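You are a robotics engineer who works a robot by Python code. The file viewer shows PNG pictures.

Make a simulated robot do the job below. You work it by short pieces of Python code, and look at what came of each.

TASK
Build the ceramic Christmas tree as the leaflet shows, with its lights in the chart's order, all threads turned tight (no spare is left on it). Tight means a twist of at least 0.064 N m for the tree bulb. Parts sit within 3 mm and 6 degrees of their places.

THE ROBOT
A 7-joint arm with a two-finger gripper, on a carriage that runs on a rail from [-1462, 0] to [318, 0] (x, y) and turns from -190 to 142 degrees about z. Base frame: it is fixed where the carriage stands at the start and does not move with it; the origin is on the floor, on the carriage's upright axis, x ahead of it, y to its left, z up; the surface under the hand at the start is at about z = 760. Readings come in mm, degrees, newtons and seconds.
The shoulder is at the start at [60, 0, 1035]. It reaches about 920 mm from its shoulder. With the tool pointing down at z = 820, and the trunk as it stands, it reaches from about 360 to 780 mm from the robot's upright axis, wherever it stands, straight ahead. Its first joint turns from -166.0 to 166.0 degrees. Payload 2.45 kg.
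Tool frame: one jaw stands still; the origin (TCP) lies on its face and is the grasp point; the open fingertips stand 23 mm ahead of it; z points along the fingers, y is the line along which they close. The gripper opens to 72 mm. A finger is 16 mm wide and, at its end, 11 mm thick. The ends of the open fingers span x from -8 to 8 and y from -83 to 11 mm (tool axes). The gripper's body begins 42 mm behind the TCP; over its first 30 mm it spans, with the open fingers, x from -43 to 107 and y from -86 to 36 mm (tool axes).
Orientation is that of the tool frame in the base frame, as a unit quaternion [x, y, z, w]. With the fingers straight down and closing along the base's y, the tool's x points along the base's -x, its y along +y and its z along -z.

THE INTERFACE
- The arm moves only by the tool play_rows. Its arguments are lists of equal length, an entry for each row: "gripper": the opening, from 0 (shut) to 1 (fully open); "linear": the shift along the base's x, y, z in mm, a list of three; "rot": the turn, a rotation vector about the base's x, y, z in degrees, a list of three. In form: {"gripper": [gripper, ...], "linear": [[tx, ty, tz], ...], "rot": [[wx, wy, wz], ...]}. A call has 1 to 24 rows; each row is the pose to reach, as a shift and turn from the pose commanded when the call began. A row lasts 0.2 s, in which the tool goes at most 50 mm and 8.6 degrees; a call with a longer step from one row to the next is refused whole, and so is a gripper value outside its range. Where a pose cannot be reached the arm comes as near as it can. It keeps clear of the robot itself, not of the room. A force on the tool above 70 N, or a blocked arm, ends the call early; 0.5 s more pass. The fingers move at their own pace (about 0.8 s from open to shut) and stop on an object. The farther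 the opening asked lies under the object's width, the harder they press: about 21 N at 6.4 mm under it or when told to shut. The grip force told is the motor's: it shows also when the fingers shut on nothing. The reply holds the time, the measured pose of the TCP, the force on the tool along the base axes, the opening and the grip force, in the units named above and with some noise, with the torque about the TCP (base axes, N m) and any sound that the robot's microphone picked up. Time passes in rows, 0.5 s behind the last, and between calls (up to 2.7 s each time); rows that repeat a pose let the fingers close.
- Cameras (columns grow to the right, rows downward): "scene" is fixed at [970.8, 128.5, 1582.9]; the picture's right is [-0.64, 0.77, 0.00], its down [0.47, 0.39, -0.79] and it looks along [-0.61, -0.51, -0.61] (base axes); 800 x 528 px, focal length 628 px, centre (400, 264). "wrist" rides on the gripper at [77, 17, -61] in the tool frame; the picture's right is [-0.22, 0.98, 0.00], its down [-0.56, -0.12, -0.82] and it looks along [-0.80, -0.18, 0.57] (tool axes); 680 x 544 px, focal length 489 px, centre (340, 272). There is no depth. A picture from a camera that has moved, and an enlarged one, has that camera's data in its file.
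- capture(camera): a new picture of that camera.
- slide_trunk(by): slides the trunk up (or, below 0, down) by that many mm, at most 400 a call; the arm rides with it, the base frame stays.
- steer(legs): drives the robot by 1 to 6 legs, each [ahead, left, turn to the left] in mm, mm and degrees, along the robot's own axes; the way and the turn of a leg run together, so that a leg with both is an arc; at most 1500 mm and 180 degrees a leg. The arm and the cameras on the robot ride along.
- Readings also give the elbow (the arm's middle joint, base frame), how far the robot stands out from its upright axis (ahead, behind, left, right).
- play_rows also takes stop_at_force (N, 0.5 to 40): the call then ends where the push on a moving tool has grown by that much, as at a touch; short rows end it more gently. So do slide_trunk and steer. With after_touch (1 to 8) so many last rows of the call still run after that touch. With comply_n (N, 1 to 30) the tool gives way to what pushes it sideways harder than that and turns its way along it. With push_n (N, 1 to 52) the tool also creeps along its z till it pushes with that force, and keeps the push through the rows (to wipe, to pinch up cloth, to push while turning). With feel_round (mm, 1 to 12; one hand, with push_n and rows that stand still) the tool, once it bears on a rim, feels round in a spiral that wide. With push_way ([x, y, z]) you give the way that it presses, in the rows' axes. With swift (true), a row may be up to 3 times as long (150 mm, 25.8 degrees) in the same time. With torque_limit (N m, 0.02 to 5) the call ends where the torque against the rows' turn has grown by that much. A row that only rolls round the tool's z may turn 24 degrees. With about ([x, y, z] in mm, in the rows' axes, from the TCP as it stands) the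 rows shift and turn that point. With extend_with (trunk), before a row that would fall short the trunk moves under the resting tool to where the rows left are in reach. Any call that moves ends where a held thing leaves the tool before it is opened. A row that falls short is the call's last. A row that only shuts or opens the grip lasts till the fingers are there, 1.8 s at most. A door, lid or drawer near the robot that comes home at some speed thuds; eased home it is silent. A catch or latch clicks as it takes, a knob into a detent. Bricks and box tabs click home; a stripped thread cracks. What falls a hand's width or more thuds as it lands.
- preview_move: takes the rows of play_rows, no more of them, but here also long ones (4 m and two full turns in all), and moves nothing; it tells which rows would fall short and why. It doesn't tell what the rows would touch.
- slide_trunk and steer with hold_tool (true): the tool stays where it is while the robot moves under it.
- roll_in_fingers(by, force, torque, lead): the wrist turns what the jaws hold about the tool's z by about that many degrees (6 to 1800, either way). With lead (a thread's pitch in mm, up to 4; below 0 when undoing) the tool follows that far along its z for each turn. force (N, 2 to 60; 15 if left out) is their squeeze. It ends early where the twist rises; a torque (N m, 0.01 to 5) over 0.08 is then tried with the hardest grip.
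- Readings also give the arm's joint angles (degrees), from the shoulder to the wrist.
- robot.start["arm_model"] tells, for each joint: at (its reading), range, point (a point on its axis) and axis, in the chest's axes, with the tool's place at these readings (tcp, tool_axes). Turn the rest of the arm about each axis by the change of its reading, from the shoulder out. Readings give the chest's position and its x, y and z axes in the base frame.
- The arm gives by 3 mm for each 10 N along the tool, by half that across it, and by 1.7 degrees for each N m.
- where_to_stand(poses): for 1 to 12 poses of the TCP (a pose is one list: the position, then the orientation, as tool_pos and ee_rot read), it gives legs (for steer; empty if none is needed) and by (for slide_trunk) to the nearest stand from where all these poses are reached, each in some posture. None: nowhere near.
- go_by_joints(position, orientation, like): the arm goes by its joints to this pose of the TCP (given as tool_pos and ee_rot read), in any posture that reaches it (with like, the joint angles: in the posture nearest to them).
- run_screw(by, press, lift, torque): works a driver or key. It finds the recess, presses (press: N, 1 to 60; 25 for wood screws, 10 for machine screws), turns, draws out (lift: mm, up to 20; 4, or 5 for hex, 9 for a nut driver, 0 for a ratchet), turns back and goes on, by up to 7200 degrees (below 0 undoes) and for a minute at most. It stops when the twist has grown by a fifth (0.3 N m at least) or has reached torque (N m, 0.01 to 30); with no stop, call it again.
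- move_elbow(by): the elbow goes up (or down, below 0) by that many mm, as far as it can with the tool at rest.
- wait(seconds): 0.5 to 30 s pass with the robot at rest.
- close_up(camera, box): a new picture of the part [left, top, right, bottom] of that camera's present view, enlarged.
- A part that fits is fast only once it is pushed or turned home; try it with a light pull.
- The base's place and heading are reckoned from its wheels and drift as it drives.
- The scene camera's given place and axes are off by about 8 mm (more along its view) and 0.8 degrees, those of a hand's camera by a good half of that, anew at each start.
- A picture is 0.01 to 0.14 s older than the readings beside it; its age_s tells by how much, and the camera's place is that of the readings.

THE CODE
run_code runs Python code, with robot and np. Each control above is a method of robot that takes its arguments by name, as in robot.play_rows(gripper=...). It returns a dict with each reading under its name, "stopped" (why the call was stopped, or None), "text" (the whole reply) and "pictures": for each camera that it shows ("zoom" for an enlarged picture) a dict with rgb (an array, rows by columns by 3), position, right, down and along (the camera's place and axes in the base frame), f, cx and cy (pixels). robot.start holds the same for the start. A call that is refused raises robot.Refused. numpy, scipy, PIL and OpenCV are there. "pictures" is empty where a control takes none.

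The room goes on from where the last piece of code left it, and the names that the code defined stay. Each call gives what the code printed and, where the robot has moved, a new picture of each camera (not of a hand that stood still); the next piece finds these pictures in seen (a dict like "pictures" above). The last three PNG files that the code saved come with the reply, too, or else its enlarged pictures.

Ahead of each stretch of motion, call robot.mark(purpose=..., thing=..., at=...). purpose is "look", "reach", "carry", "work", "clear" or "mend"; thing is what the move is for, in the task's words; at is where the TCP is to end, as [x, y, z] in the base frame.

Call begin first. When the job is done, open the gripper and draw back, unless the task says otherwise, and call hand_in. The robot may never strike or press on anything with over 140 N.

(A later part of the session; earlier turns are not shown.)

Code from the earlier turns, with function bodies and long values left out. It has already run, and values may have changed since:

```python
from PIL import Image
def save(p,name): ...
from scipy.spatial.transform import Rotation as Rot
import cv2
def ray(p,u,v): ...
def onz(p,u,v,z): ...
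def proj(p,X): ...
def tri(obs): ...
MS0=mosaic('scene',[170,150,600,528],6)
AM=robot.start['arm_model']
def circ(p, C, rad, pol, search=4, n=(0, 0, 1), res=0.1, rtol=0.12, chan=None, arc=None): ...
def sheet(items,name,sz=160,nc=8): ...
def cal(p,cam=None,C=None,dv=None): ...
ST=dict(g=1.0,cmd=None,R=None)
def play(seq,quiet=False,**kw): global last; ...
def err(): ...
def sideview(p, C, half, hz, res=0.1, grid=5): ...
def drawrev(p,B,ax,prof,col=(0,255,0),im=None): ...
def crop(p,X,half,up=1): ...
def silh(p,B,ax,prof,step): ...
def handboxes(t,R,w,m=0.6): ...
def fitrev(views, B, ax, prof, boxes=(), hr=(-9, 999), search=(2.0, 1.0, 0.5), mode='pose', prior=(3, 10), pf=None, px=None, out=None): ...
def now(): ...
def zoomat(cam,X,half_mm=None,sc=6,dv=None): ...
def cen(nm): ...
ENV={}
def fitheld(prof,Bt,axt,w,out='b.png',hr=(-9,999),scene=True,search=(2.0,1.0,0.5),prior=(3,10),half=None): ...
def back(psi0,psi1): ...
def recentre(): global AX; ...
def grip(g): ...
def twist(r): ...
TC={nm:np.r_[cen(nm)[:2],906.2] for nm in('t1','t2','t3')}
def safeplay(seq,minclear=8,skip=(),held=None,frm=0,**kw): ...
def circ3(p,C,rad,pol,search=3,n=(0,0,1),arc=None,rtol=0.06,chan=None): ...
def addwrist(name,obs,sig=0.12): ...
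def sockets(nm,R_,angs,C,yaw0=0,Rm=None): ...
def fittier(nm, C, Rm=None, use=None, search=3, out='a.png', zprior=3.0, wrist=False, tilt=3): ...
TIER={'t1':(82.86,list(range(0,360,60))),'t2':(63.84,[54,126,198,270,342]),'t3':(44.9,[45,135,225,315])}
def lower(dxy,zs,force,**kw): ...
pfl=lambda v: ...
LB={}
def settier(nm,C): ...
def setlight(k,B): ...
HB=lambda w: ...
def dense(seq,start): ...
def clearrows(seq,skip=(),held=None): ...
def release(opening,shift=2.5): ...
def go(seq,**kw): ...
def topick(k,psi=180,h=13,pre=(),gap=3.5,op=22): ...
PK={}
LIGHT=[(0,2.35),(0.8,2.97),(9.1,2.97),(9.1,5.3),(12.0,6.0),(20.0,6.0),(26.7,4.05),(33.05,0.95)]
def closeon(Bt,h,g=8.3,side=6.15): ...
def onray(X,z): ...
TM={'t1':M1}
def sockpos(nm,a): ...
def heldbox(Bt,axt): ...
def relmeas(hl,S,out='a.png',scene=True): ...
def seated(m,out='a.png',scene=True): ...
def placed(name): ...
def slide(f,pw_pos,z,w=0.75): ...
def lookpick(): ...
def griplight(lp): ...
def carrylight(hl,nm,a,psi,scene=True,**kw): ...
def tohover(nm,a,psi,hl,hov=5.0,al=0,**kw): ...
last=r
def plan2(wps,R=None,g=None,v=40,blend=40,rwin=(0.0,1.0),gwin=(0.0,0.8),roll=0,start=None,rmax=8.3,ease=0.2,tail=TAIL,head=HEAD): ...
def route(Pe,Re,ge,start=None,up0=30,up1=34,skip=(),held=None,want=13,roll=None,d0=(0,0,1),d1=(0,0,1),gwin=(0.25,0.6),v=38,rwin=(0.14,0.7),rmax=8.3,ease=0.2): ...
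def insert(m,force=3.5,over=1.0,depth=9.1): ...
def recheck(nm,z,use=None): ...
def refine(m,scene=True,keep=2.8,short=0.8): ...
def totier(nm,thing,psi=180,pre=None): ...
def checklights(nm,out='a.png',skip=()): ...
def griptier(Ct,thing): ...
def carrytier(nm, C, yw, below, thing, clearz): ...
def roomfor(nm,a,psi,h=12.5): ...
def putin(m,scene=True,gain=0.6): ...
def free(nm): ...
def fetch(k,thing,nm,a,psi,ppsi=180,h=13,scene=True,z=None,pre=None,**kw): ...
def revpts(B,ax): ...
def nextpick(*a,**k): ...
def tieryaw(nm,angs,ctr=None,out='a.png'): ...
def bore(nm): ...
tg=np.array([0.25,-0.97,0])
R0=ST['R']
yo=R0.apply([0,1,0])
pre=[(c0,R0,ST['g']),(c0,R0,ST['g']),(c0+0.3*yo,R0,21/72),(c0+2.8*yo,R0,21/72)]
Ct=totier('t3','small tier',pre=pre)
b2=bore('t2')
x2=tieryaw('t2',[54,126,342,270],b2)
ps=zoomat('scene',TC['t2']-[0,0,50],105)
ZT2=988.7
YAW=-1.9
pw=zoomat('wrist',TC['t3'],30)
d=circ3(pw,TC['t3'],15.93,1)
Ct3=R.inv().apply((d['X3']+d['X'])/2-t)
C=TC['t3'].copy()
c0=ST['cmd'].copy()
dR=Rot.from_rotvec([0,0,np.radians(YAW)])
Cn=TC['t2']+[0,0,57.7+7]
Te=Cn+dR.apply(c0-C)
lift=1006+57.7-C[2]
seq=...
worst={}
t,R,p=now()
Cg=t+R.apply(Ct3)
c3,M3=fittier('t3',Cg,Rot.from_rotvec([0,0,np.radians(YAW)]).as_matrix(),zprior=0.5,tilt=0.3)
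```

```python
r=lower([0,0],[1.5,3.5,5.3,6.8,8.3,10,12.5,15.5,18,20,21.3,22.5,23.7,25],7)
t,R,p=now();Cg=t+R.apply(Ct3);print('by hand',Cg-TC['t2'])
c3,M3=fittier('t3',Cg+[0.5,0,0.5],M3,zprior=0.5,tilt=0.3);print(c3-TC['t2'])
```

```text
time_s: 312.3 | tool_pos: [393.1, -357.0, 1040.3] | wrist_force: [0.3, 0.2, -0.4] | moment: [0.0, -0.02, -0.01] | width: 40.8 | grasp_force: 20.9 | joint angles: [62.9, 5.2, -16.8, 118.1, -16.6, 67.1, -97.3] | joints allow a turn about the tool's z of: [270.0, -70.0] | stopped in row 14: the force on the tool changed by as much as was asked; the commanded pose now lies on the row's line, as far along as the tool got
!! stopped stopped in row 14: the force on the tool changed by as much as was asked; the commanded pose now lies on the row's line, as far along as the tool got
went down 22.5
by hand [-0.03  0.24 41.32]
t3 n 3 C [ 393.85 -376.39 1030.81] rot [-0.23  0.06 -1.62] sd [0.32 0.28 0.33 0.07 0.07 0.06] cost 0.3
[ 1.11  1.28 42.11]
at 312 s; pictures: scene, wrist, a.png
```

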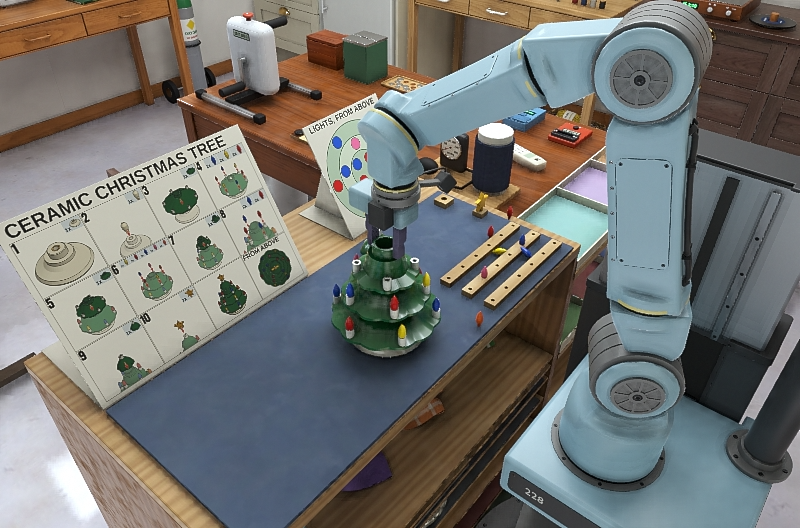

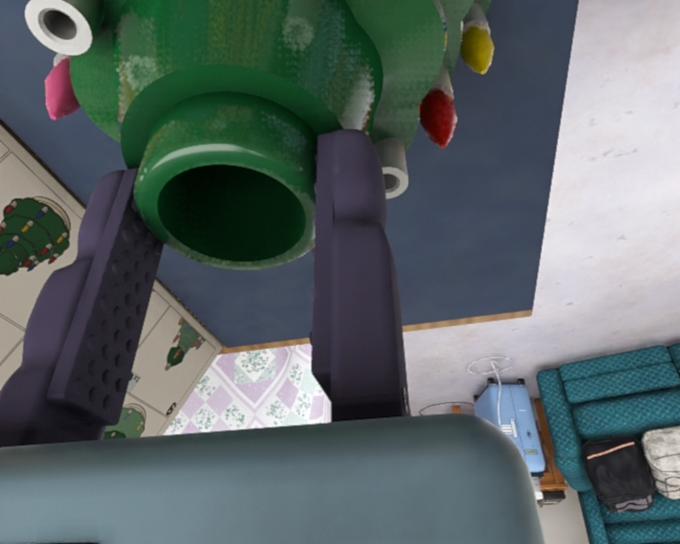

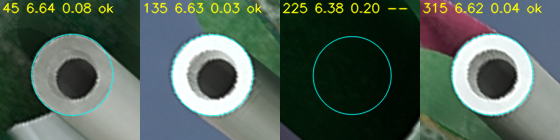

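```python
s0=cal(MS0);Image.fromarray(sideview(s0,cen('t3'),58,(835,925),0.12)).save('c.png')
ZT3=1029.9;TC['t3']=onray(c3,ZT3);TM['t3']=Rot.from_rotvec([0,0,np.radians(-1.62)]).as_matrix();settier('t3',TC['t3'])
for a in TIER['t3'][1]: print(a,[(p_,roomfor('t3',a,p_)) for p_ in range(a-22,a+19,5)])
c0=ST['cmd']-[0,0,0.3];R0=ST['R'];yo=R0.apply([0,1,0])
pre=[(c0+0.3*yo,R0,50/72),(c0+3.2*yo,R0,50/72)]
lp=nextpick('redM2','red light',gap=4.5,op=24,pre=pre,h=14.5)
b3=bore('t3');c3,M3=fittier('t3',TC['t3'],TM['t3'],zprior=0.3,tilt=0.3);print(onray(c3,ZT3))
```

```text
45 [(23, 3.1), (28, 4.3), (33, 5.2), (38, 5.8), (43, 6.3), (48, 6.9), (53, 5.7), (58, 4.5), (63, 3.4)]
135 [(113, 3.2), (118, 4.3), (123, 5.2), (128, 5.7), (133, 6.3), (138, 6.8), (143, 5.6), (148, 4.5), (153, 3.3)]
225 [(203, 3.1), (208, 4.3), (213, 5.2), (218, 5.9), (223, 6.6), (228, 6.8), (233, 5.7), (238, 4.6), (243, 3.3)]
315 [(293, 3.1), (298, 4.3), (303, 5.2), (308, 5.9), (313, 6.5), (318, 7.1), (323, 5.9), (328, 4.7), (333, 3.3)]
route rows 20 extra 12 0 margin 1.2 (14.2, 'fixed', 't3') end (3.0, 'fixed', 'racks')
preview 22 every row is in reach
time_s: 317.1 | tool_pos: [56.2, -378.0, 884.8] | wrist_force: [-0.4, 0.5, 0.5] | moment: [-0.01, -0.01, 0.02] | width: 24.4 | grasp_force: 0.1 | joint angles: [106.3, 31.5, -24.7, 112.8, 7.7, 46.3, -155.0] | joints allow a turn about the tool's z of: [360.0, -50.0]
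pos err [ 0.25 -0.23 -0.8 ] rot err [ 0.19  0.09 -0.01]
seen vs map [-1.28 -0.05 -0.13] tool [  1.47 -10.34  36.81] med 0.057 [156]
t3 bore [ 392.96 -377.29 1029.9 ] 15.88 0.03
t3 n 3 C [ 393.5  -376.82 1030.41] rot [-0.03  0.03 -1.61] sd [0.51 0.43 0.53 0.08 0.08 0.08] cost 2.0
[ 392.97 -377.28 1029.9 ]
at 317 s; pictures: scene, wrist, c.png, b.png, a.png
```

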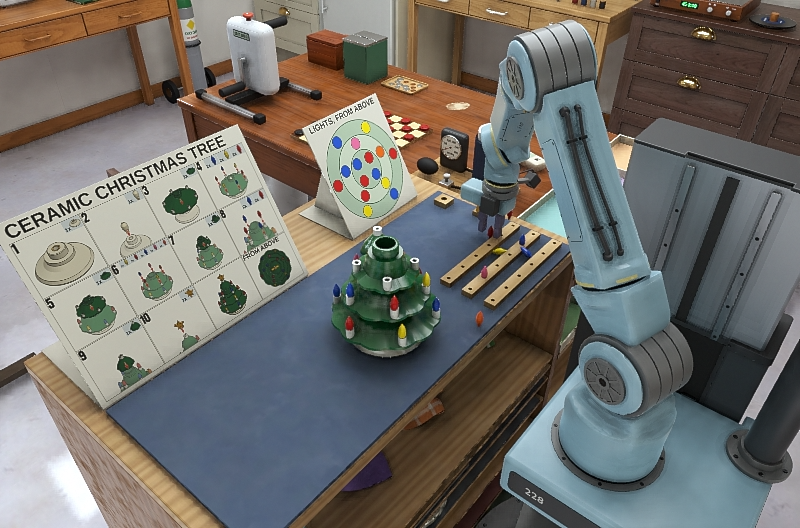

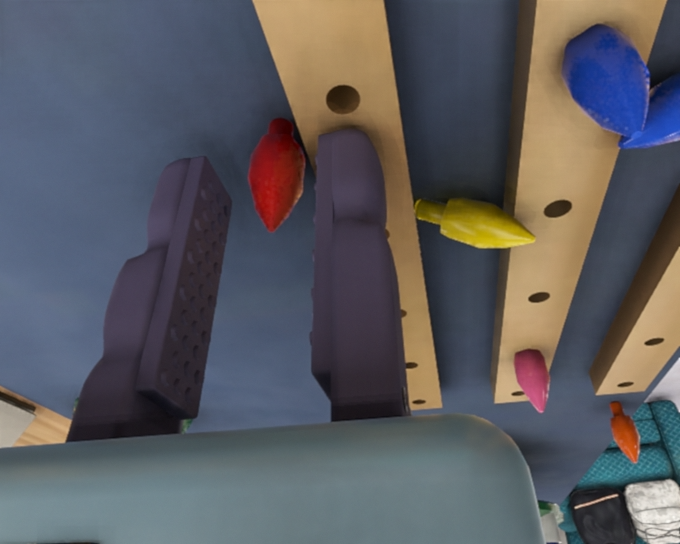

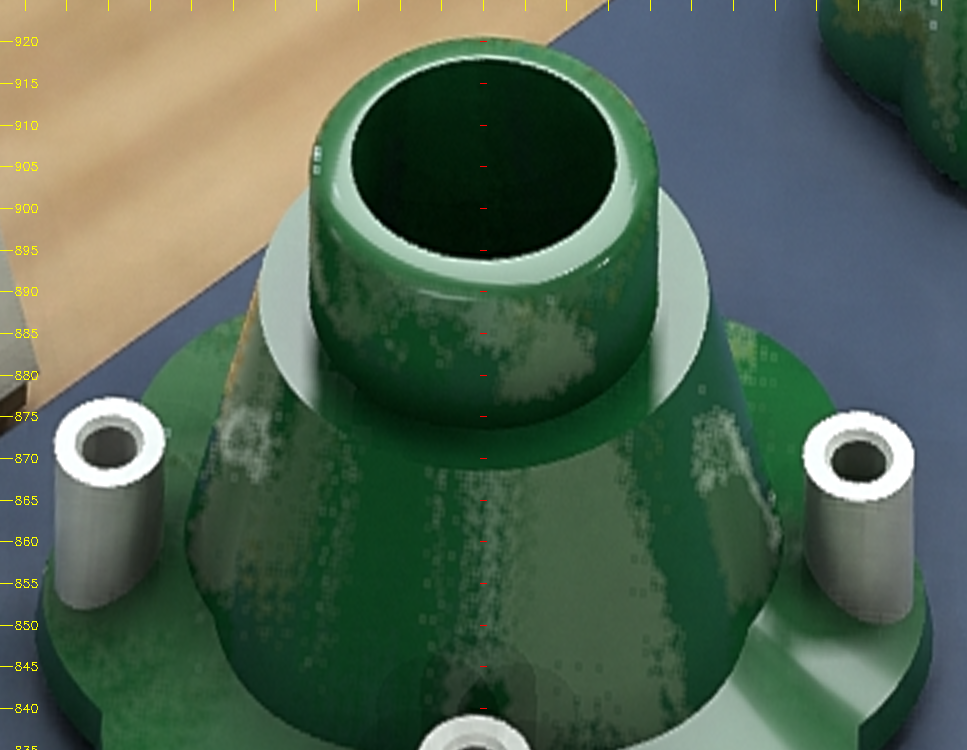

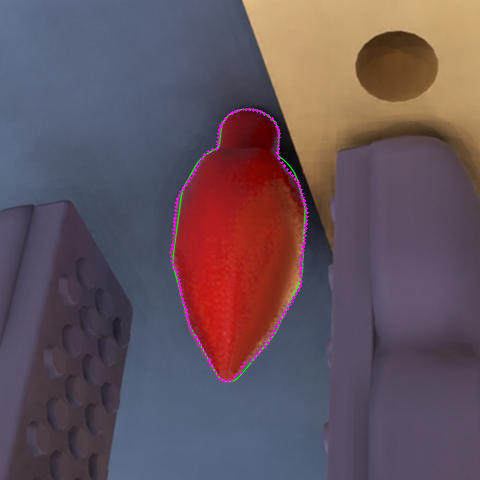

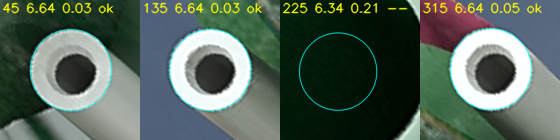

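```python
TC['t3']=onray(c3,ZT3);TM['t3']=Rot.from_rotvec([0,0,Rot.from_matrix(M3).as_rotvec()[2]]).as_matrix();settier('t3',TC['t3'])
def relmeas(hl,S,out='a.png',scene=True):
    # scene: True (socket and light seen), 'socket', 'tip' or False
    t,R,p=now();M=R.as_matrix();B=t+M@hl['Bt'];a=M@hl['axt']
    pw=zoomat('wrist',(B+a*14+S)/2+[0,0,4],24);ps=zoomat('scene',S+[0,0,15]);vis=[];rs=PK.get('rs',6.65);prof=PK.get('prof',LIGHT)
    azw=np.degrees(np.arctan2(*(pw['position']-S)[1::-1]));azs=np.degrees(np.arctan2(*(ps['position']-S)[1::-1]))
    dw=circ3(pw,S,rs-0.05,-1,3.5,arc=(azw-135,azw+135),rtol=0.05);vis.append((f"w {dw['r']:.2f} {dw['rms']:.2f}",dw['vis']))
    oks=False
    if scene in(True,'socket'):
        ds=circ(ps,S,rs,-1,1.8,arc=(azs-135,azs+135),rtol=0.04);vis.append((f"s {ds['r']:.2f} {ds['rms']:.2f}",ds['vis']));oks=ds['rms']<0.1 and abs(ds['r']-rs)<0.15
    Sw=ds['X'] if oks else S
    u=dw['X']-pw['position'];u/=np.linalg.norm(u);e=Sw-dw['X'];e=e-u*(e@u)+0.7*u*((dw['X']-dw['X3'])@u)+0.7*u*(e@u)
    pw['position']=pw['position']+e;t=t+e;B=B+e;bx=handboxes(t,M,last['width']+0.4)
    two=(scene is True and oks)
    f=fitrev([pw,ps] if two else [pw],B,a,prof,boxes=bx,search=(1.6,0.8,0.45),prior=(1.0,4) if two else (0.3,1.5),out='t.png')
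    if not two: f['B']=slide(f,pw['position'],B[2],0.85)
    im=np.array(Image.open('t.png'));vis+=[('',im[:,i*480:(i+1)*480]) for i in range(im.shape[1]//480)]
    q=crop(ps,f['B']+[0,0,12],90,3);cv2.polylines(q['rgb'],[((silh(q,f['B'],f['ax'],prof,300)[0]-.5)*16).astype(np.int32)],True,(0,255,0),1,cv2.LINE_AA,4)
    Image.fromarray(drawrev(q,Sw,[0,0,1],[(0,rs)],(0,255,255))).save('u.png');sheet(vis,out,300)
    f['Bt']=M.T@(f['B']-t);f['axt']=M.T@f['ax'];f['S']=Sw;f['d']=Sw-f['B'];f['oks']=oks;f['okw']=dw['rms']<0.1
    print('socket',Sw,'(vs plan',Sw-S,') hand shift',e,'| light tool',f['Bt'],'tilt',np.degrees(f['ax'][:2]),'med',round(f['med'],3),f['n'],'=> d',f['d']);return f
hl=griplight(lp);hl2=fitheld(LIGHT,hl['Bt'],hl['axt'],12,prior=(1,2),search=(1.2,0.6),out=None)
hl['Bt']=(hl['Bt']+hl2['Bt'])/2
m=carrylight(hl,'t3',225,223,scene=False)
```

```text
shift [-1.47 -4.19  0.69]
time_s: 318.4 | tool_pos: [55.7, -383.2, 887.2] | wrist_force: [-0.1, -0.3, 0.6] | mean force: [-0.15, -0.23, 0.49] | moment: [0.0, 0.01, 0.02] | width: 11.7 | grasp_force: 11.7 | joint angles: [106.3, 31.9, -24.6, 111.9, 7.4, 46.9, -154.8] | joints allow a turn about the tool's z of: [360.0, -50.0]
in hand [ 0.13 -5.72 37.85] 0.07
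held: B [  55.51 -388.22  848.32] ax [-0.014, -0.011, 1.0] | tool B [-0.1  -5.63 38.01] ax [0.015, -0.007, -1.0] med 0.051 [96, 77]
route rows 19 extra 0 0 margin 4.2 (5.0, 'held', 't3') end (5.0, 'held', 't3')
preview 19 every row is in reach
time_s: 322.6 | tool_pos: [355.5, -403.1, 1039.2] | wrist_force: [0.3, -0.4, 0.4] | moment: [-0.04, 0.02, 0.02] | width: 11.7 | grasp_force: 11.2 | joint angles: [74.2, 10.5, -12.2, 111.4, -16.5, 68.5, -149.2] | joints allow a turn about the tool's z of: [360.0, -20.0]
pos err [-0.39  0.53  0.92] rot err [-0.02  0.25  0.18]
socket [ 360.34 -408.13  994.95] (vs plan [0. 0. 0.] ) hand shift [ 0.8   0.06 -0.26] | light tool [-0.08 -5.7  37.91] tilt [ 0.29 -0.54] med 0.05 [95] => d [-0.34 -0.63 -5.67]
at 323 s; pictures: scene, wrist, t.png, u.png, a.png
```

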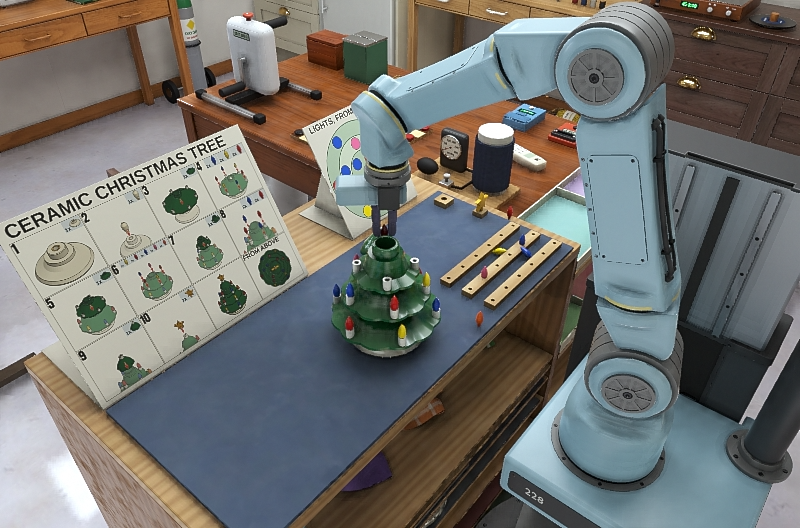

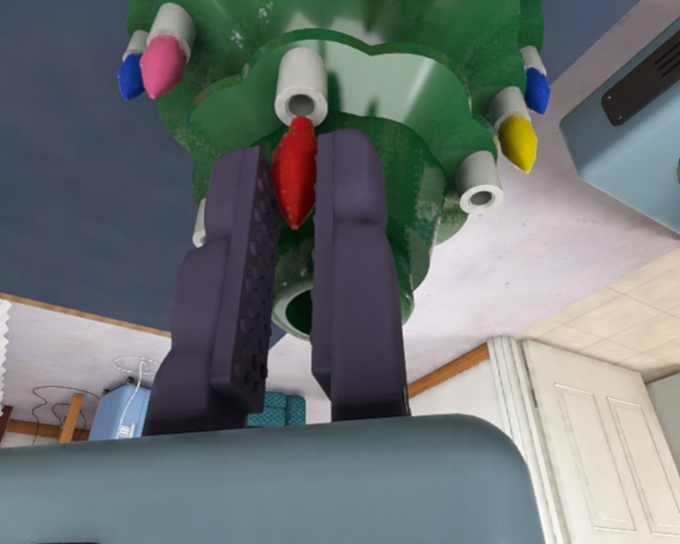

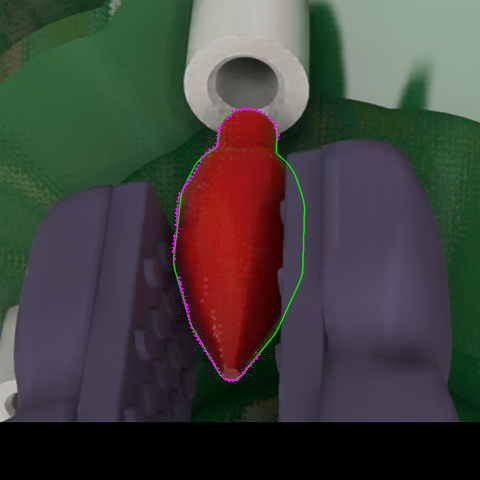

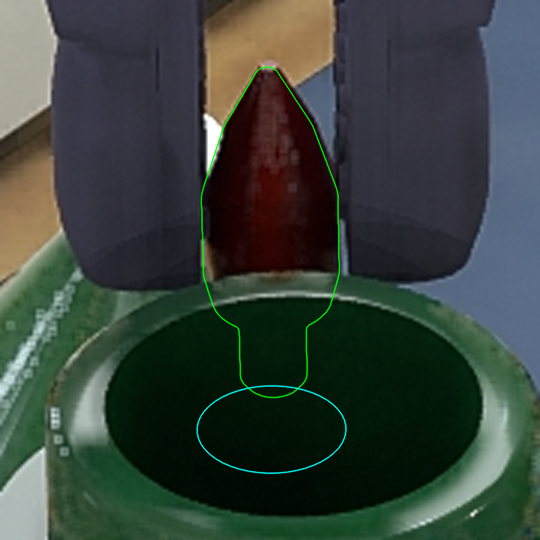

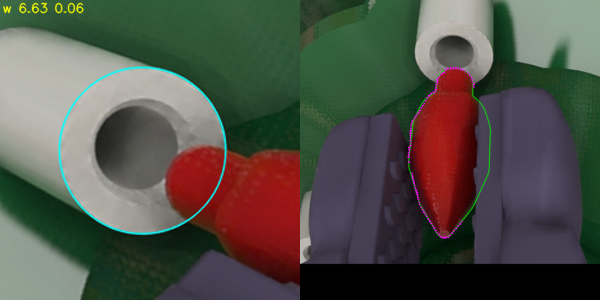

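```python
m['d']=np.array([-0.2,-0.45,-5.9])
def putin(m,scene=True,gain=0.6):
    d=m['d'].copy();n=np.linalg.norm(d[:2]);assert n<2.0 and m['okw'] and m['med']<0.15 and 1.2<-d[2]<9
    mm=dict(m);d[:2]*=gain*max(0,n-0.2)/n;mm['d']=d;z0=now()[0][2]
    robot.mark(purpose='work',thing=PK['thing'],at=(ST['cmd']+d+[0,0,-9]).tolist())
    r=insert(mm,force=3.5,over=0.3);dz=z0-now()[0][2];print('sank',round(dz,1),'of',round(9.1-d[2],1))
    assert abs(dz-(9.1-d[2]))<2.5,'not seated'
    f=seated(m,scene=scene,out='s.png')
    placed(PK['thing']);return f
putin(m,scene=False)
lp=nextpick('redM1','red light',psi=135,gap=4.5,op=24,h=13)
recheck('t3',ZT3,[45,135,315])
```

```text
time_s: 325.0 | tool_pos: [356.6, -404.5, 1023.3] | wrist_force: [-1.0, 0.8, 3.2] | moment: [-0.02, 0.0, -0.04] | width: 11.2 | grasp_force: 11.0 | joint angles: [74.3, 11.5, -12.3, 113.0, -15.1, 65.3, -148.6] | joints allow a turn about the tool's z of: [360.0, -30.0]
went down 15.3
sank 15.5 of 15.0
light vs seat [0.28 0.55 0.21] tilt [-1.68 -2.07] tool [-0.74 -5.55 37.26]
route rows 21 extra 12 24 margin 0.3 (13.3, 'moving', 't3_225') end (4.6, 'fixed', 'redM1')
preview 23 every row is in reach
time_s: 330.1 | tool_pos: [-29.2, -391.5, 880.9] | wrist_force: [-1.1, 0.1, 0.2] | moment: [-0.01, 0.0, -0.02] | width: 23.1 | grasp_force: 0.2 | joint angles: [110.1, 40.4, -32.3, 99.5, 12.9, 56.3, -125.4] | joints allow a turn about the tool's z of: [360.0, -70.0]
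pos err [0.48 1.98 0.22] rot err [-0.11 -0.12  0.43]
seen vs map [ 0.95 -0.81  1.03] tool [ -1.96 -12.05  35.21] med 0.1 [149]
t3 n 3 C [ 393.33 -376.9  1030.06] rot [-0.06  0.08 -1.54] sd [0.27 0.23 0.27 0.08 0.08 0.09] cost 1.8
[ 393.16 -377.05 1029.9 ]
at 330 s; pictures: scene, wrist, s.png, b.png
```

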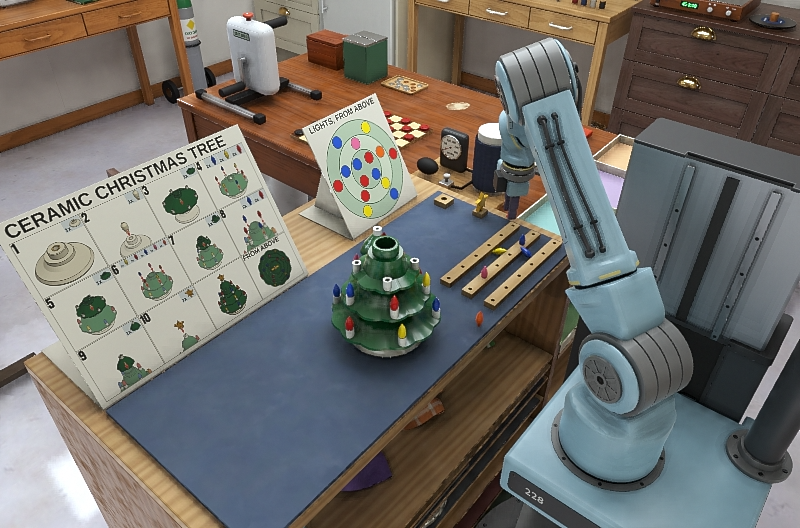

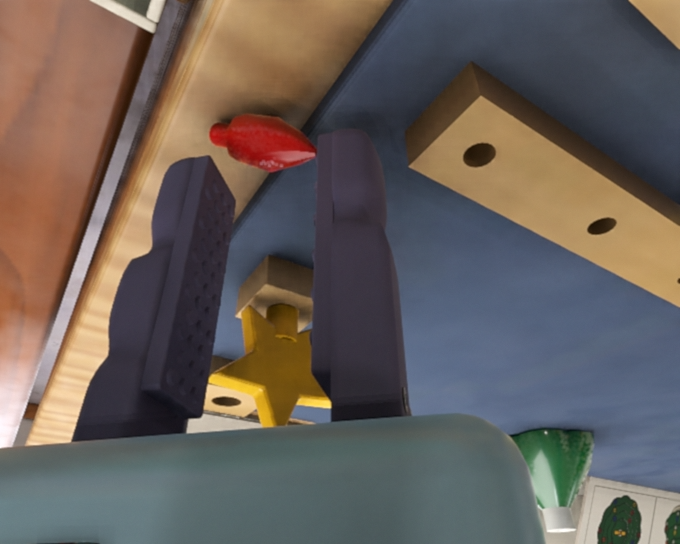

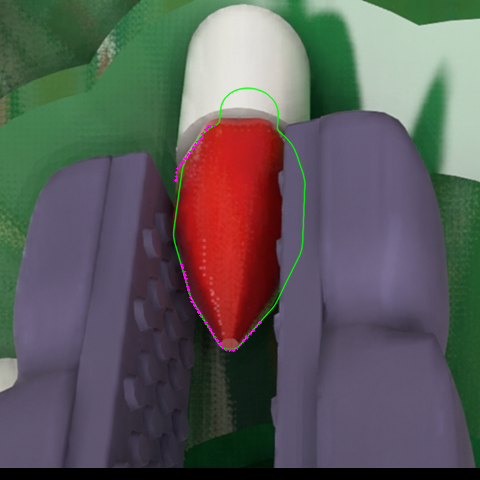

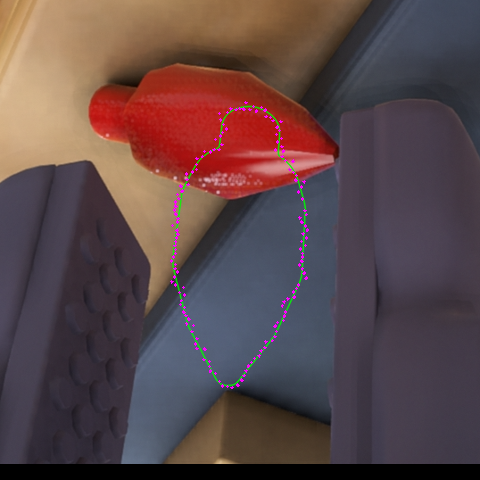

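```python
t,R,p=now();print(t)
pw=zoomat('wrist',[-37,-402,852],26);ps=zoomat('scene',[-37,-402,852])
save(pw,'a.png');q=crop(ps,[-37,-402,855],110,3);save(q,'b.png')
```

```text
[ -29.42 -391.5   881.15]
at 330 s; pictures: a.png, b.png
```

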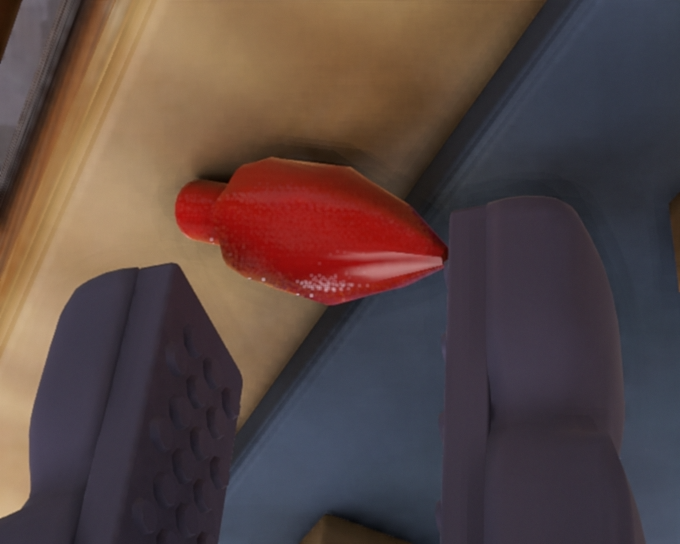

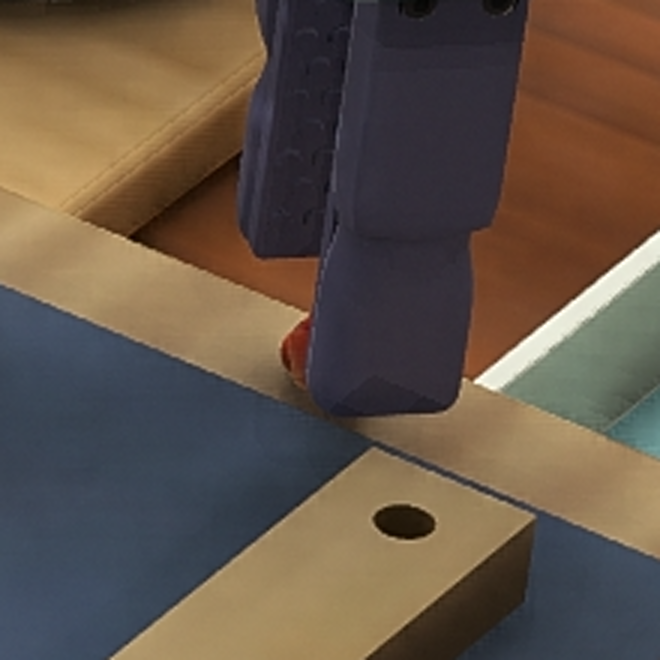

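```python
M=R.as_matrix()
e0=onz(pw,188,210,847.5);o,dd=ray(pw,446,262);bq=(e0-o)@dd;disc=33**2-(np.linalg.norm(e0-o)**2-bq**2);print(e0,disc)
for sgn in(-1,1):
    tp=o+dd*(bq+sgn*np.sqrt(max(disc,0)));print(tp,'tool',M.T@(tp-t))
tp=o+dd*(bq-np.sqrt(max(disc,0)))
fr=fitrev([pw],e0,(tp-e0),LIGHT,boxes=handboxes(t,M,23.1),search=(1.5,0.8,0.5),prior=(0.5,10),out='a.png');print(fr['B'],fr['ax'],fr['med'],'tip in tool',M.T@(fr['B']+33*fr['ax']-t))
print('table edge',onz(q,200,272,845),onz(q,600,430,845),'mat edge',onz(q,100,330,848.5))
```

```text
[ -51.1  -406.63  847.5 ] 467.6615374919438
[ -35.3  -384.44  866.13] tool [ 9.19  0.9  14.99]
[ -21.17 -409.59  833.91] tool [-18.44  -7.11  47.29]
[ -49.68 -410.5   842.41] [0.5  0.67 0.54] 0.056676868072604414 tip in tool [ 4.87 -0.27 20.84]
table edge [ -52.06 -428.29  845.  ] [ -53.33 -373.57  845.  ] mat edge [ -28.67 -427.97  848.5 ]
at 330 s; pictures: a.png
```

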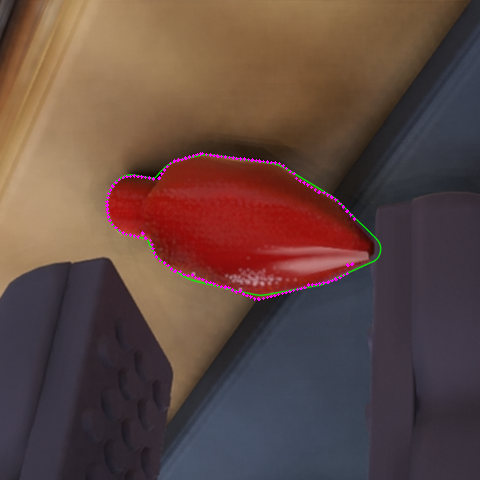

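```python
w=cal(p,'wrist')
print('rack corners',onz(w,478,96,860.05),onz(w,408,165,860.05),'table edge',[onz(w,u,v,844.6).round(1) for u,v in((185,60),(120,225),(60,380))])
fr=fitrev([pw,ps],fr['B']+[-1.5,3,4],fr['ax'],LIGHT,boxes=handboxes(t,M,23.1,m=0.2),search=(1.5,0.8,0.5),prior=(0.5,10),out='a.png');print(fr['B'],fr['ax'],fr['med'],fr['n'],'tip in tool',M.T@(fr['B']+33*fr['ax']-t))
print('corner in tool',M.T@(onz(w,408,165,860.05)-t))
```

```text
rack corners [ -13.83 -359.5   860.05] [ -13.86 -380.69  860.05] table edge [array([ -63.1, -393.5,  844.6]), array([ -62.1, -457.5,  844.6]), array([ -59.5, -599.7,  844.6])]
[ -49.44 -411.69  841.1 ] [0.5  0.68 0.54] 0.06812355281169494 [148, 28] tip in tool [ 4.14 -0.94 22.23]
corner in tool [-3.44 18.61 21.11]
at 330 s; pictures: a.png
```

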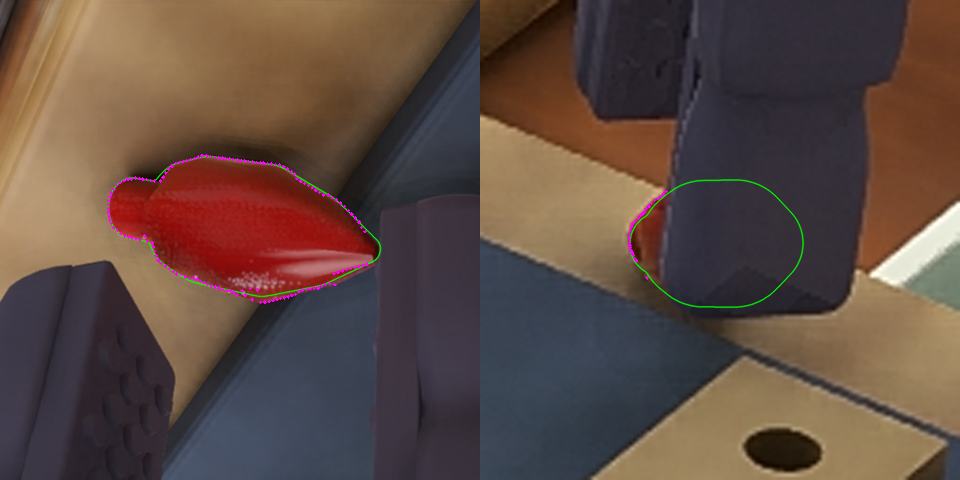

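```python
import inspect
t,R,pic=now()
print(t,R, ST)
```

```text
[ -29.42 -391.5   881.15] Rotation.from_matrix(array([[-0.71,  0.7 ,  0.  ],
                            [ 0.7 ,  0.71, -0.  ],
                            [-0.  ,  0.  , -1.  ]])) {'g': 0.3333333333333333, 'cmd': array([ -29.83, -392.67,  880.98]), 'R': Rotation.from_matrix(array([[-0.71,  0.71,  0.  ],
                            [ 0.71,  0.71,  0.  ],
                            [ 0.  ,  0.  , -1.  ]])), 'tool': (array([ -29.42, -391.5 ,  881.15]), array([[-0.71,  0.7 ,  0.  ],
       [ 0.7 ,  0.71, -0.  ],
       [-0.  ,  0.  , -1.  ]]))}
at 330 s; pictures: none, as the robot has not moved
```

```python
t,R,p=now()
save(p['rgb'],'a.png') if False else None
import PIL.Image as I
I.fromarray(p['rgb']).save('a.png')
pw=zoomat('wrist',np.array([-40,-400,852.]),40); I.fromarray(pw['rgb']).save('b.png')
ps=zoomat('scene',np.array([-30,-400,860.]),70); I.fromarray(ps['rgb']).save('c.png')
print(ENV.keys()); print(LB); print(LIGHT)
```

```text
dict_keys(['base', 't1', 't2', 't3', 'cone', 'star', 'blk', 'chart', 'leaflet', 'orM1', 'redM1', 'blue22', 'pink25', 'racks', 'lean', 'leanY', 't1_300', 't1_120', 't1_240', 't1_60', 't1_0', 't1_180', 't2_342', 't2_270', 't2_54', 't2_126', 't2_198', 't3_225'])
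{'blueM': array([ 246.79, -403.66,  848.5 ]), 'yelM1': array([ 111.45, -411.87,  848.5 ]), 'yelM2': array([ 162.73, -253.83,  848.5 ]), 'orM1': array([ 283.74, -262.88,  848.5 ]), 'orM2': array([ -20.78, -264.47,  848.5 ]), 'redM1': array([ -37.35, -400.72,  844.91]), 'redM2': array([  56.32, -388.43,  848.5 ]), 'blue15': array([ 179.22, -370.38,  850.85]), 'yel21': array([  -0.31, -322.31,  850.85]), 'blue22': array([  44.12, -322.54,  850.85]), 'pink23': array([  88.4 , -322.99,  850.85]), 'red24': array([ 133.41, -322.98,  850.85]), 'pink25': array([ 178.41, -323.  ,  850.85]), 'blue26': array([ 223.99, -322.53,  850.85]), 'red33': array([  88.49, -275.03,  850.85]), 'red34': array([ 133.89, -274.69,  850.85])}
[(0, 2.35), (0.8, 2.97), (9.1, 2.97), (9.1, 5.3), (12.0, 6.0), (20.0, 6.0), (26.7, 4.05), (33.05, 0.95)]
at 330 s; pictures: a.png, b.png, c.png
```

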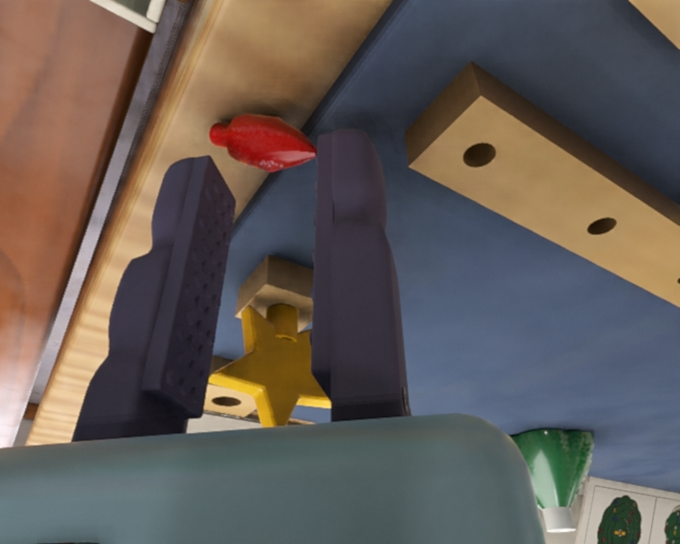

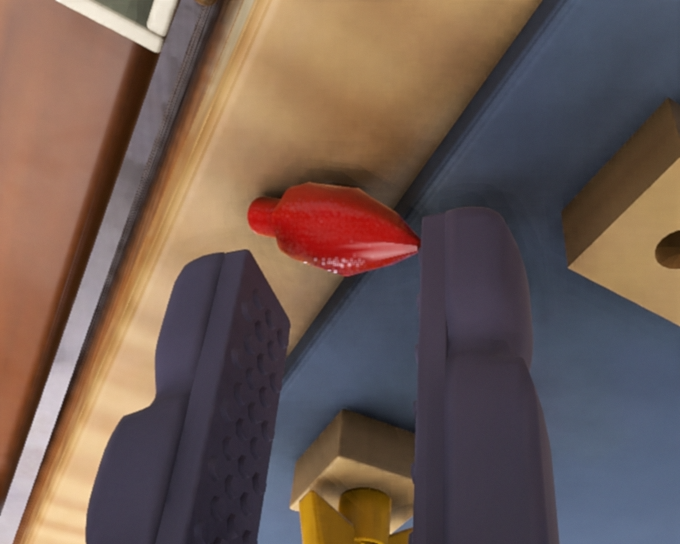

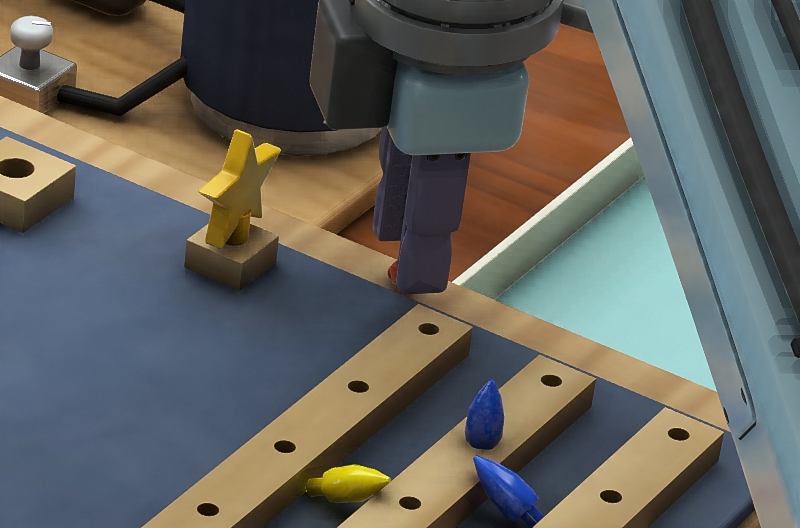

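```python
c0=ST['cmd'].copy();R0=ST['R'];yo=R0.apply([0,1,0]);g=ST['g']
seq=[(c0+yo*a+[0,0,b],R0,g) for a,b in[(0.8,0),(1.8,0.2),(2.8,0.8),(3.6,2.0),(4.0,4.0),(4.0,7.0)]]
robot.mark(purpose='mend',thing='red light',at=seq[-1][0].tolist())
r=play(seq);print(r['text'][-300:])
t,R,p=err()
pw=zoomat('wrist',np.array([-40,-400,852.]),40); I.fromarray(pw['rgb']).save('b.png')
ps=zoomat('scene',np.array([-30,-400,860.]),70); I.fromarray(ps['rgb']).save('c.png')
print(TIER)
```

```text
time_s: 331.9 | tool_pos: [-26.4, -391.6, 888.0] | wrist_force: [-0.4, 0.1, -0.3] | moment: [-0.01, -0.03, -0.02] | width: 23.1 | grasp_force: 0.1 | joint angles: [109.7, 39.7, -32.5, 99.7, 12.3, 56.8, -125.2] | joints allow a turn about the tool's z of: [360.0, -70.0]
joints allow a turn about the tool's z of: [360.0, -70.0]
trunk travel left (down, up): [-449.0, 141.0]
robot x, y, heading: [259.7, -1.3, 0.2]
stands out: [269.0, 1931.0, 218.0, 461.0]
chest position: [258.0, -0.3, 966.2]
chest axes: [[1.0, 0.0031, 0.0], [-0.0031, 1.0, -0.0001], [0.0, 0.0001, 1.0]]
at [ -26.58 -391.33  887.22] pos err [ 0.42 -1.49 -0.76] rot err [-0.1  -0.08  0.47]
{'t1': (82.86, [0, 60, 120, 180, 240, 300]), 't2': (63.84, [54, 126, 198, 270, 342]), 't3': (44.9, [45, 135, 225, 315])}
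at 332 s; pictures: scene, wrist, b.png, c.png
```

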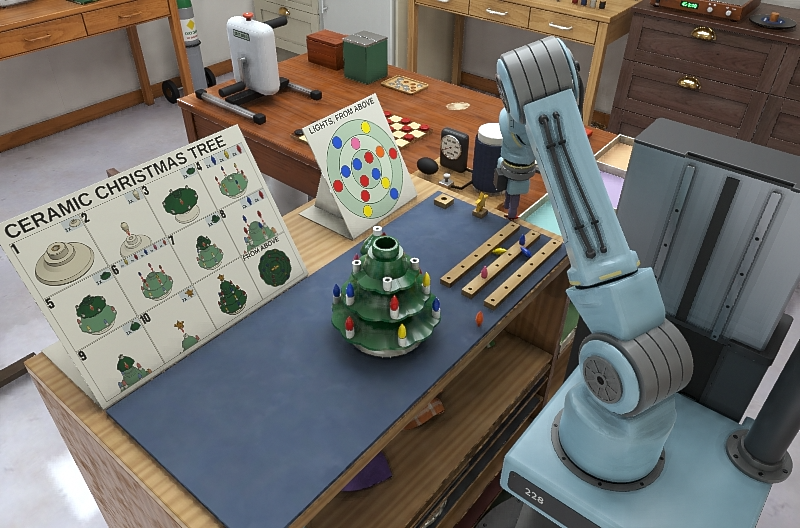

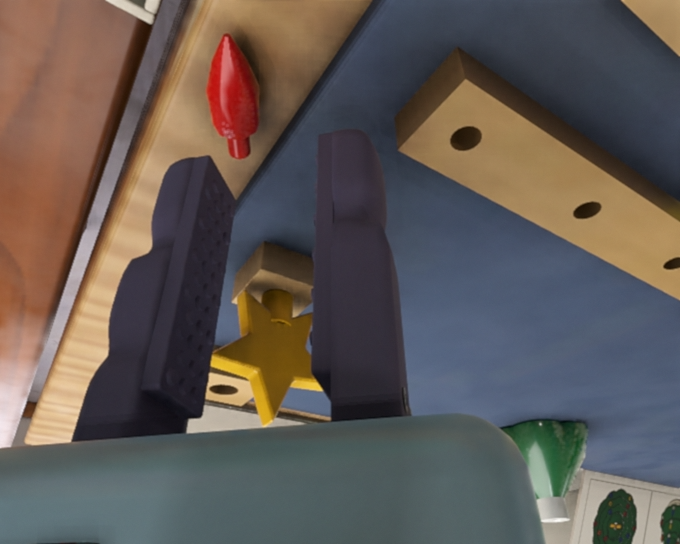

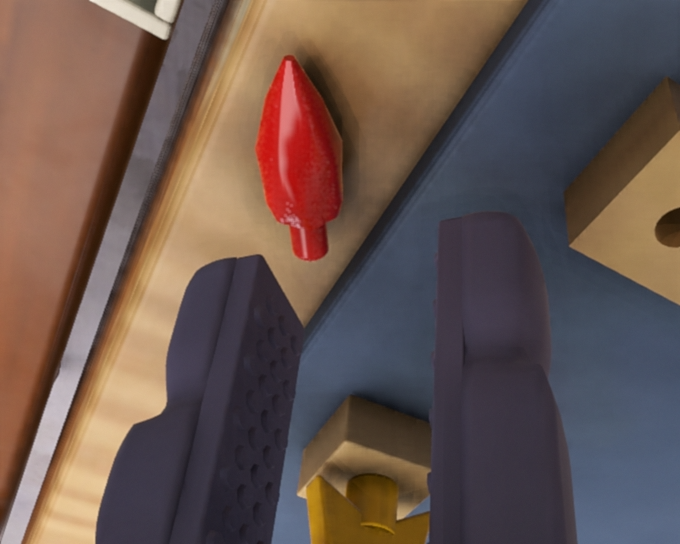

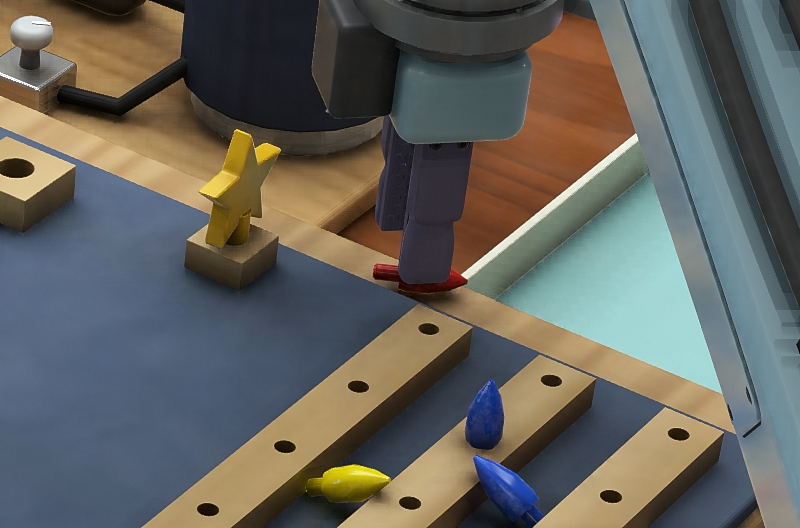

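```python
t,R,p=now();M=R.as_matrix()
pw=zoomat('wrist',np.array([-42,-395,851.]),28); I.fromarray(pw['rgb']).save('b.png')
ps=zoomat('scene',np.array([-42,-395,851.]),30); I.fromarray(ps['rgb']).save('c.png')
print(pw['rgb'].shape,ps['rgb'].shape)
```

```text
(544, 680, 3) (528, 800, 3)
at 332 s; pictures: b.png, c.png
```

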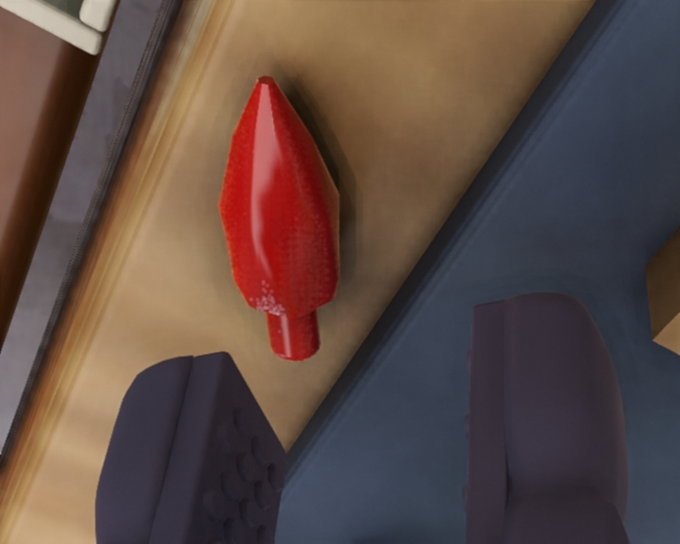

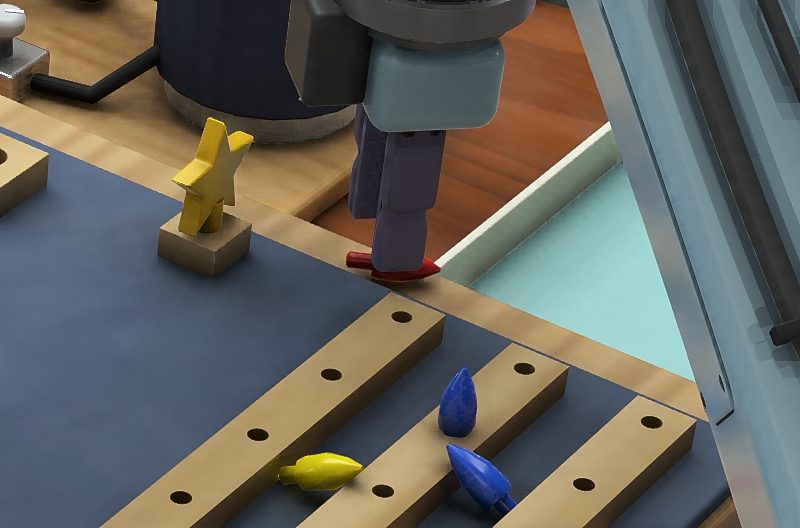

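```python
tip,e1=tri([(pw,265,78),(ps,440,269)]);foot,e2=tri([(pw,295,345),(ps,348,259)])
print(tip,e1,foot,e2,np.linalg.norm(tip-foot))
a0=(tip-foot)/np.linalg.norm(tip-foot)
fr=fitrev([pw,ps],foot,a0,LIGHT,boxes=handboxes(t,M,23.5),search=(2,1,0.5),prior=(3,10),out='b.png')
print(fr['B'],fr['ax'],fr['med'],fr['n'],np.degrees(np.arctan2(fr['ax'][1],fr['ax'][0])),'body centre',fr['B']+16*fr['ax'])
fw=fitrev([pw],foot,a0,LIGHT,boxes=handboxes(t,M,23.5),search=(2,1,0.5),prior=(3,10),out='c.png')
print(fw['B'],fw['ax'],fw['med'],fw['n'],'body centre',fw['B']+16*fw['ax'])
print(last['joint angles'],AM['range'])
```

```text
[ -54.56 -385.64  846.64] [0.05, 0.05] [ -39.05 -414.37  846.62] [0.14, 0.14] 32.64777674532339
[ -38.95 -414.95  846.5 ] [-0.46  0.89 -0.  ] 0.09773052634238166 [155, 100] 117.5001518957138 body centre [ -46.34 -400.75  846.5 ]
[ -38.62 -415.58  845.69] [-0.47  0.88  0.01] 0.06341510162865556 [155] body centre [ -46.14 -401.46  845.83]
[109.7, 39.7, -32.5, 99.7, 12.3, 56.8, -125.2] [[-164.0, 164.0], [-84.0, 118.0], [-147.0, 147.0], [2.0, 147.0], [-164.0, 164.0], [-164.0, 164.0], [-172.0, 172.0]]
at 332 s; pictures: b.png, c.png
```

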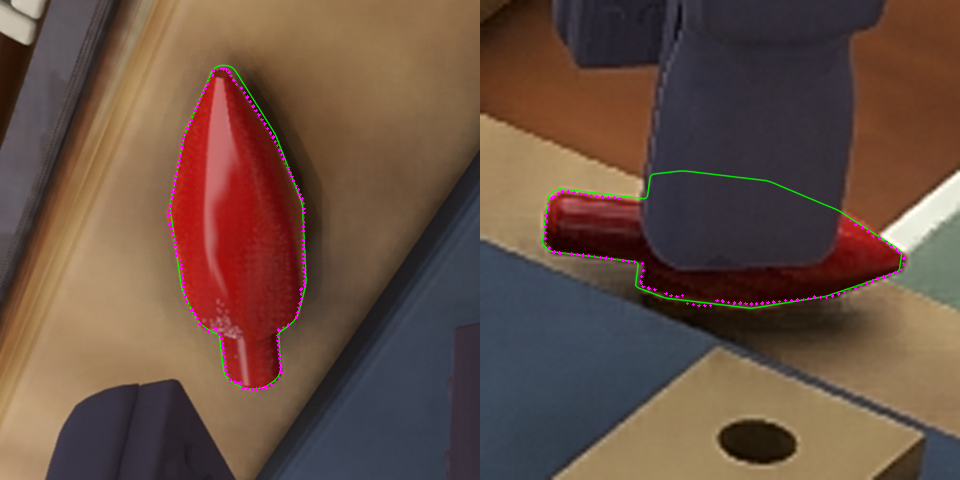

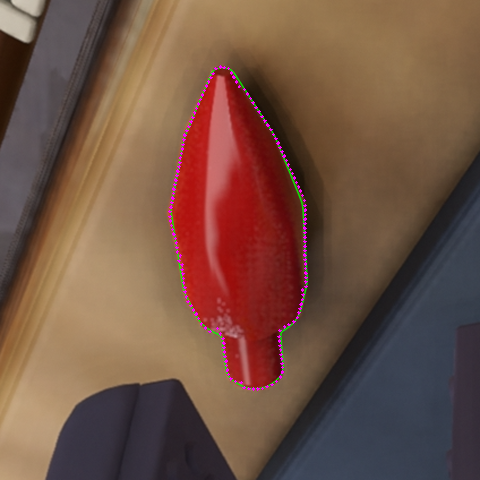

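```python
q=cal(now()[2],'wrist')
im=pw['rgb'].astype(float)
g_=np.clip((im/255)**0.6*255,0,255).astype(np.uint8)
def dl(im,p,A,B_,col):
    u=proj(p,np.linspace(A,B_,30));cv2.polylines(im,[((u-.5)*16).astype(np.int32)],False,col,1,cv2.LINE_AA,4)
for (u,v) in [(595,0),(460,205),(290,445)]:
    print('bottom edge',onz(pw,u,v,840.5))
for (u,v) in [(618,5),(470,225),(290,478)]:
    print('top edge',onz(pw,u,v,848.5),onz(pw,u,v,844.5))
for (u,v) in [(210,0),(110,230),(20,440)]:
    print('table edge',onz(pw,u,v,840.5))
for (u,v) in [(100,168),(300,248),(420,297),(680,400)]:
    print('scene mat edge',onz(ps,u,v,848.5),onz(ps,u,v,844.5))
I.fromarray(g_).save('a.png')
pz=zoomat('scene',np.array([-120,-300,851.]),200); I.fromarray(pz['rgb']).save('b.png')
```

```text
bottom edge [ -30.59 -365.33  840.5 ]
bottom edge [ -30.14 -391.37  840.5 ]
bottom edge [ -30.76 -437.09  840.5 ]
top edge [ -31.25 -361.59  848.5 ] [ -29.87 -363.06  844.5 ]
top edge [ -30.7  -387.94  848.5 ] [ -29.29 -390.46  844.5 ]
top edge [ -30.84 -434.64  848.5 ] [ -29.44 -439.05  844.5 ]
table edge [ -61.15 -385.01  840.5 ]
table edge [ -61.8  -415.52  840.5 ]
table edge [ -62.51 -456.19  840.5 ]
scene mat edge [ -29.47 -515.76  848.5 ] [ -34.93 -519.25  844.5 ]
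scene mat edge [ -31.36 -429.84  848.5 ] [ -36.83 -432.86  844.5 ]
scene mat edge [ -31.9  -380.39  848.5 ] [ -37.37 -383.15  844.5 ]
scene mat edge [ -34.66 -280.05  848.5 ] [ -40.14 -282.27  844.5 ]
at 332 s; pictures: a.png, b.png
```

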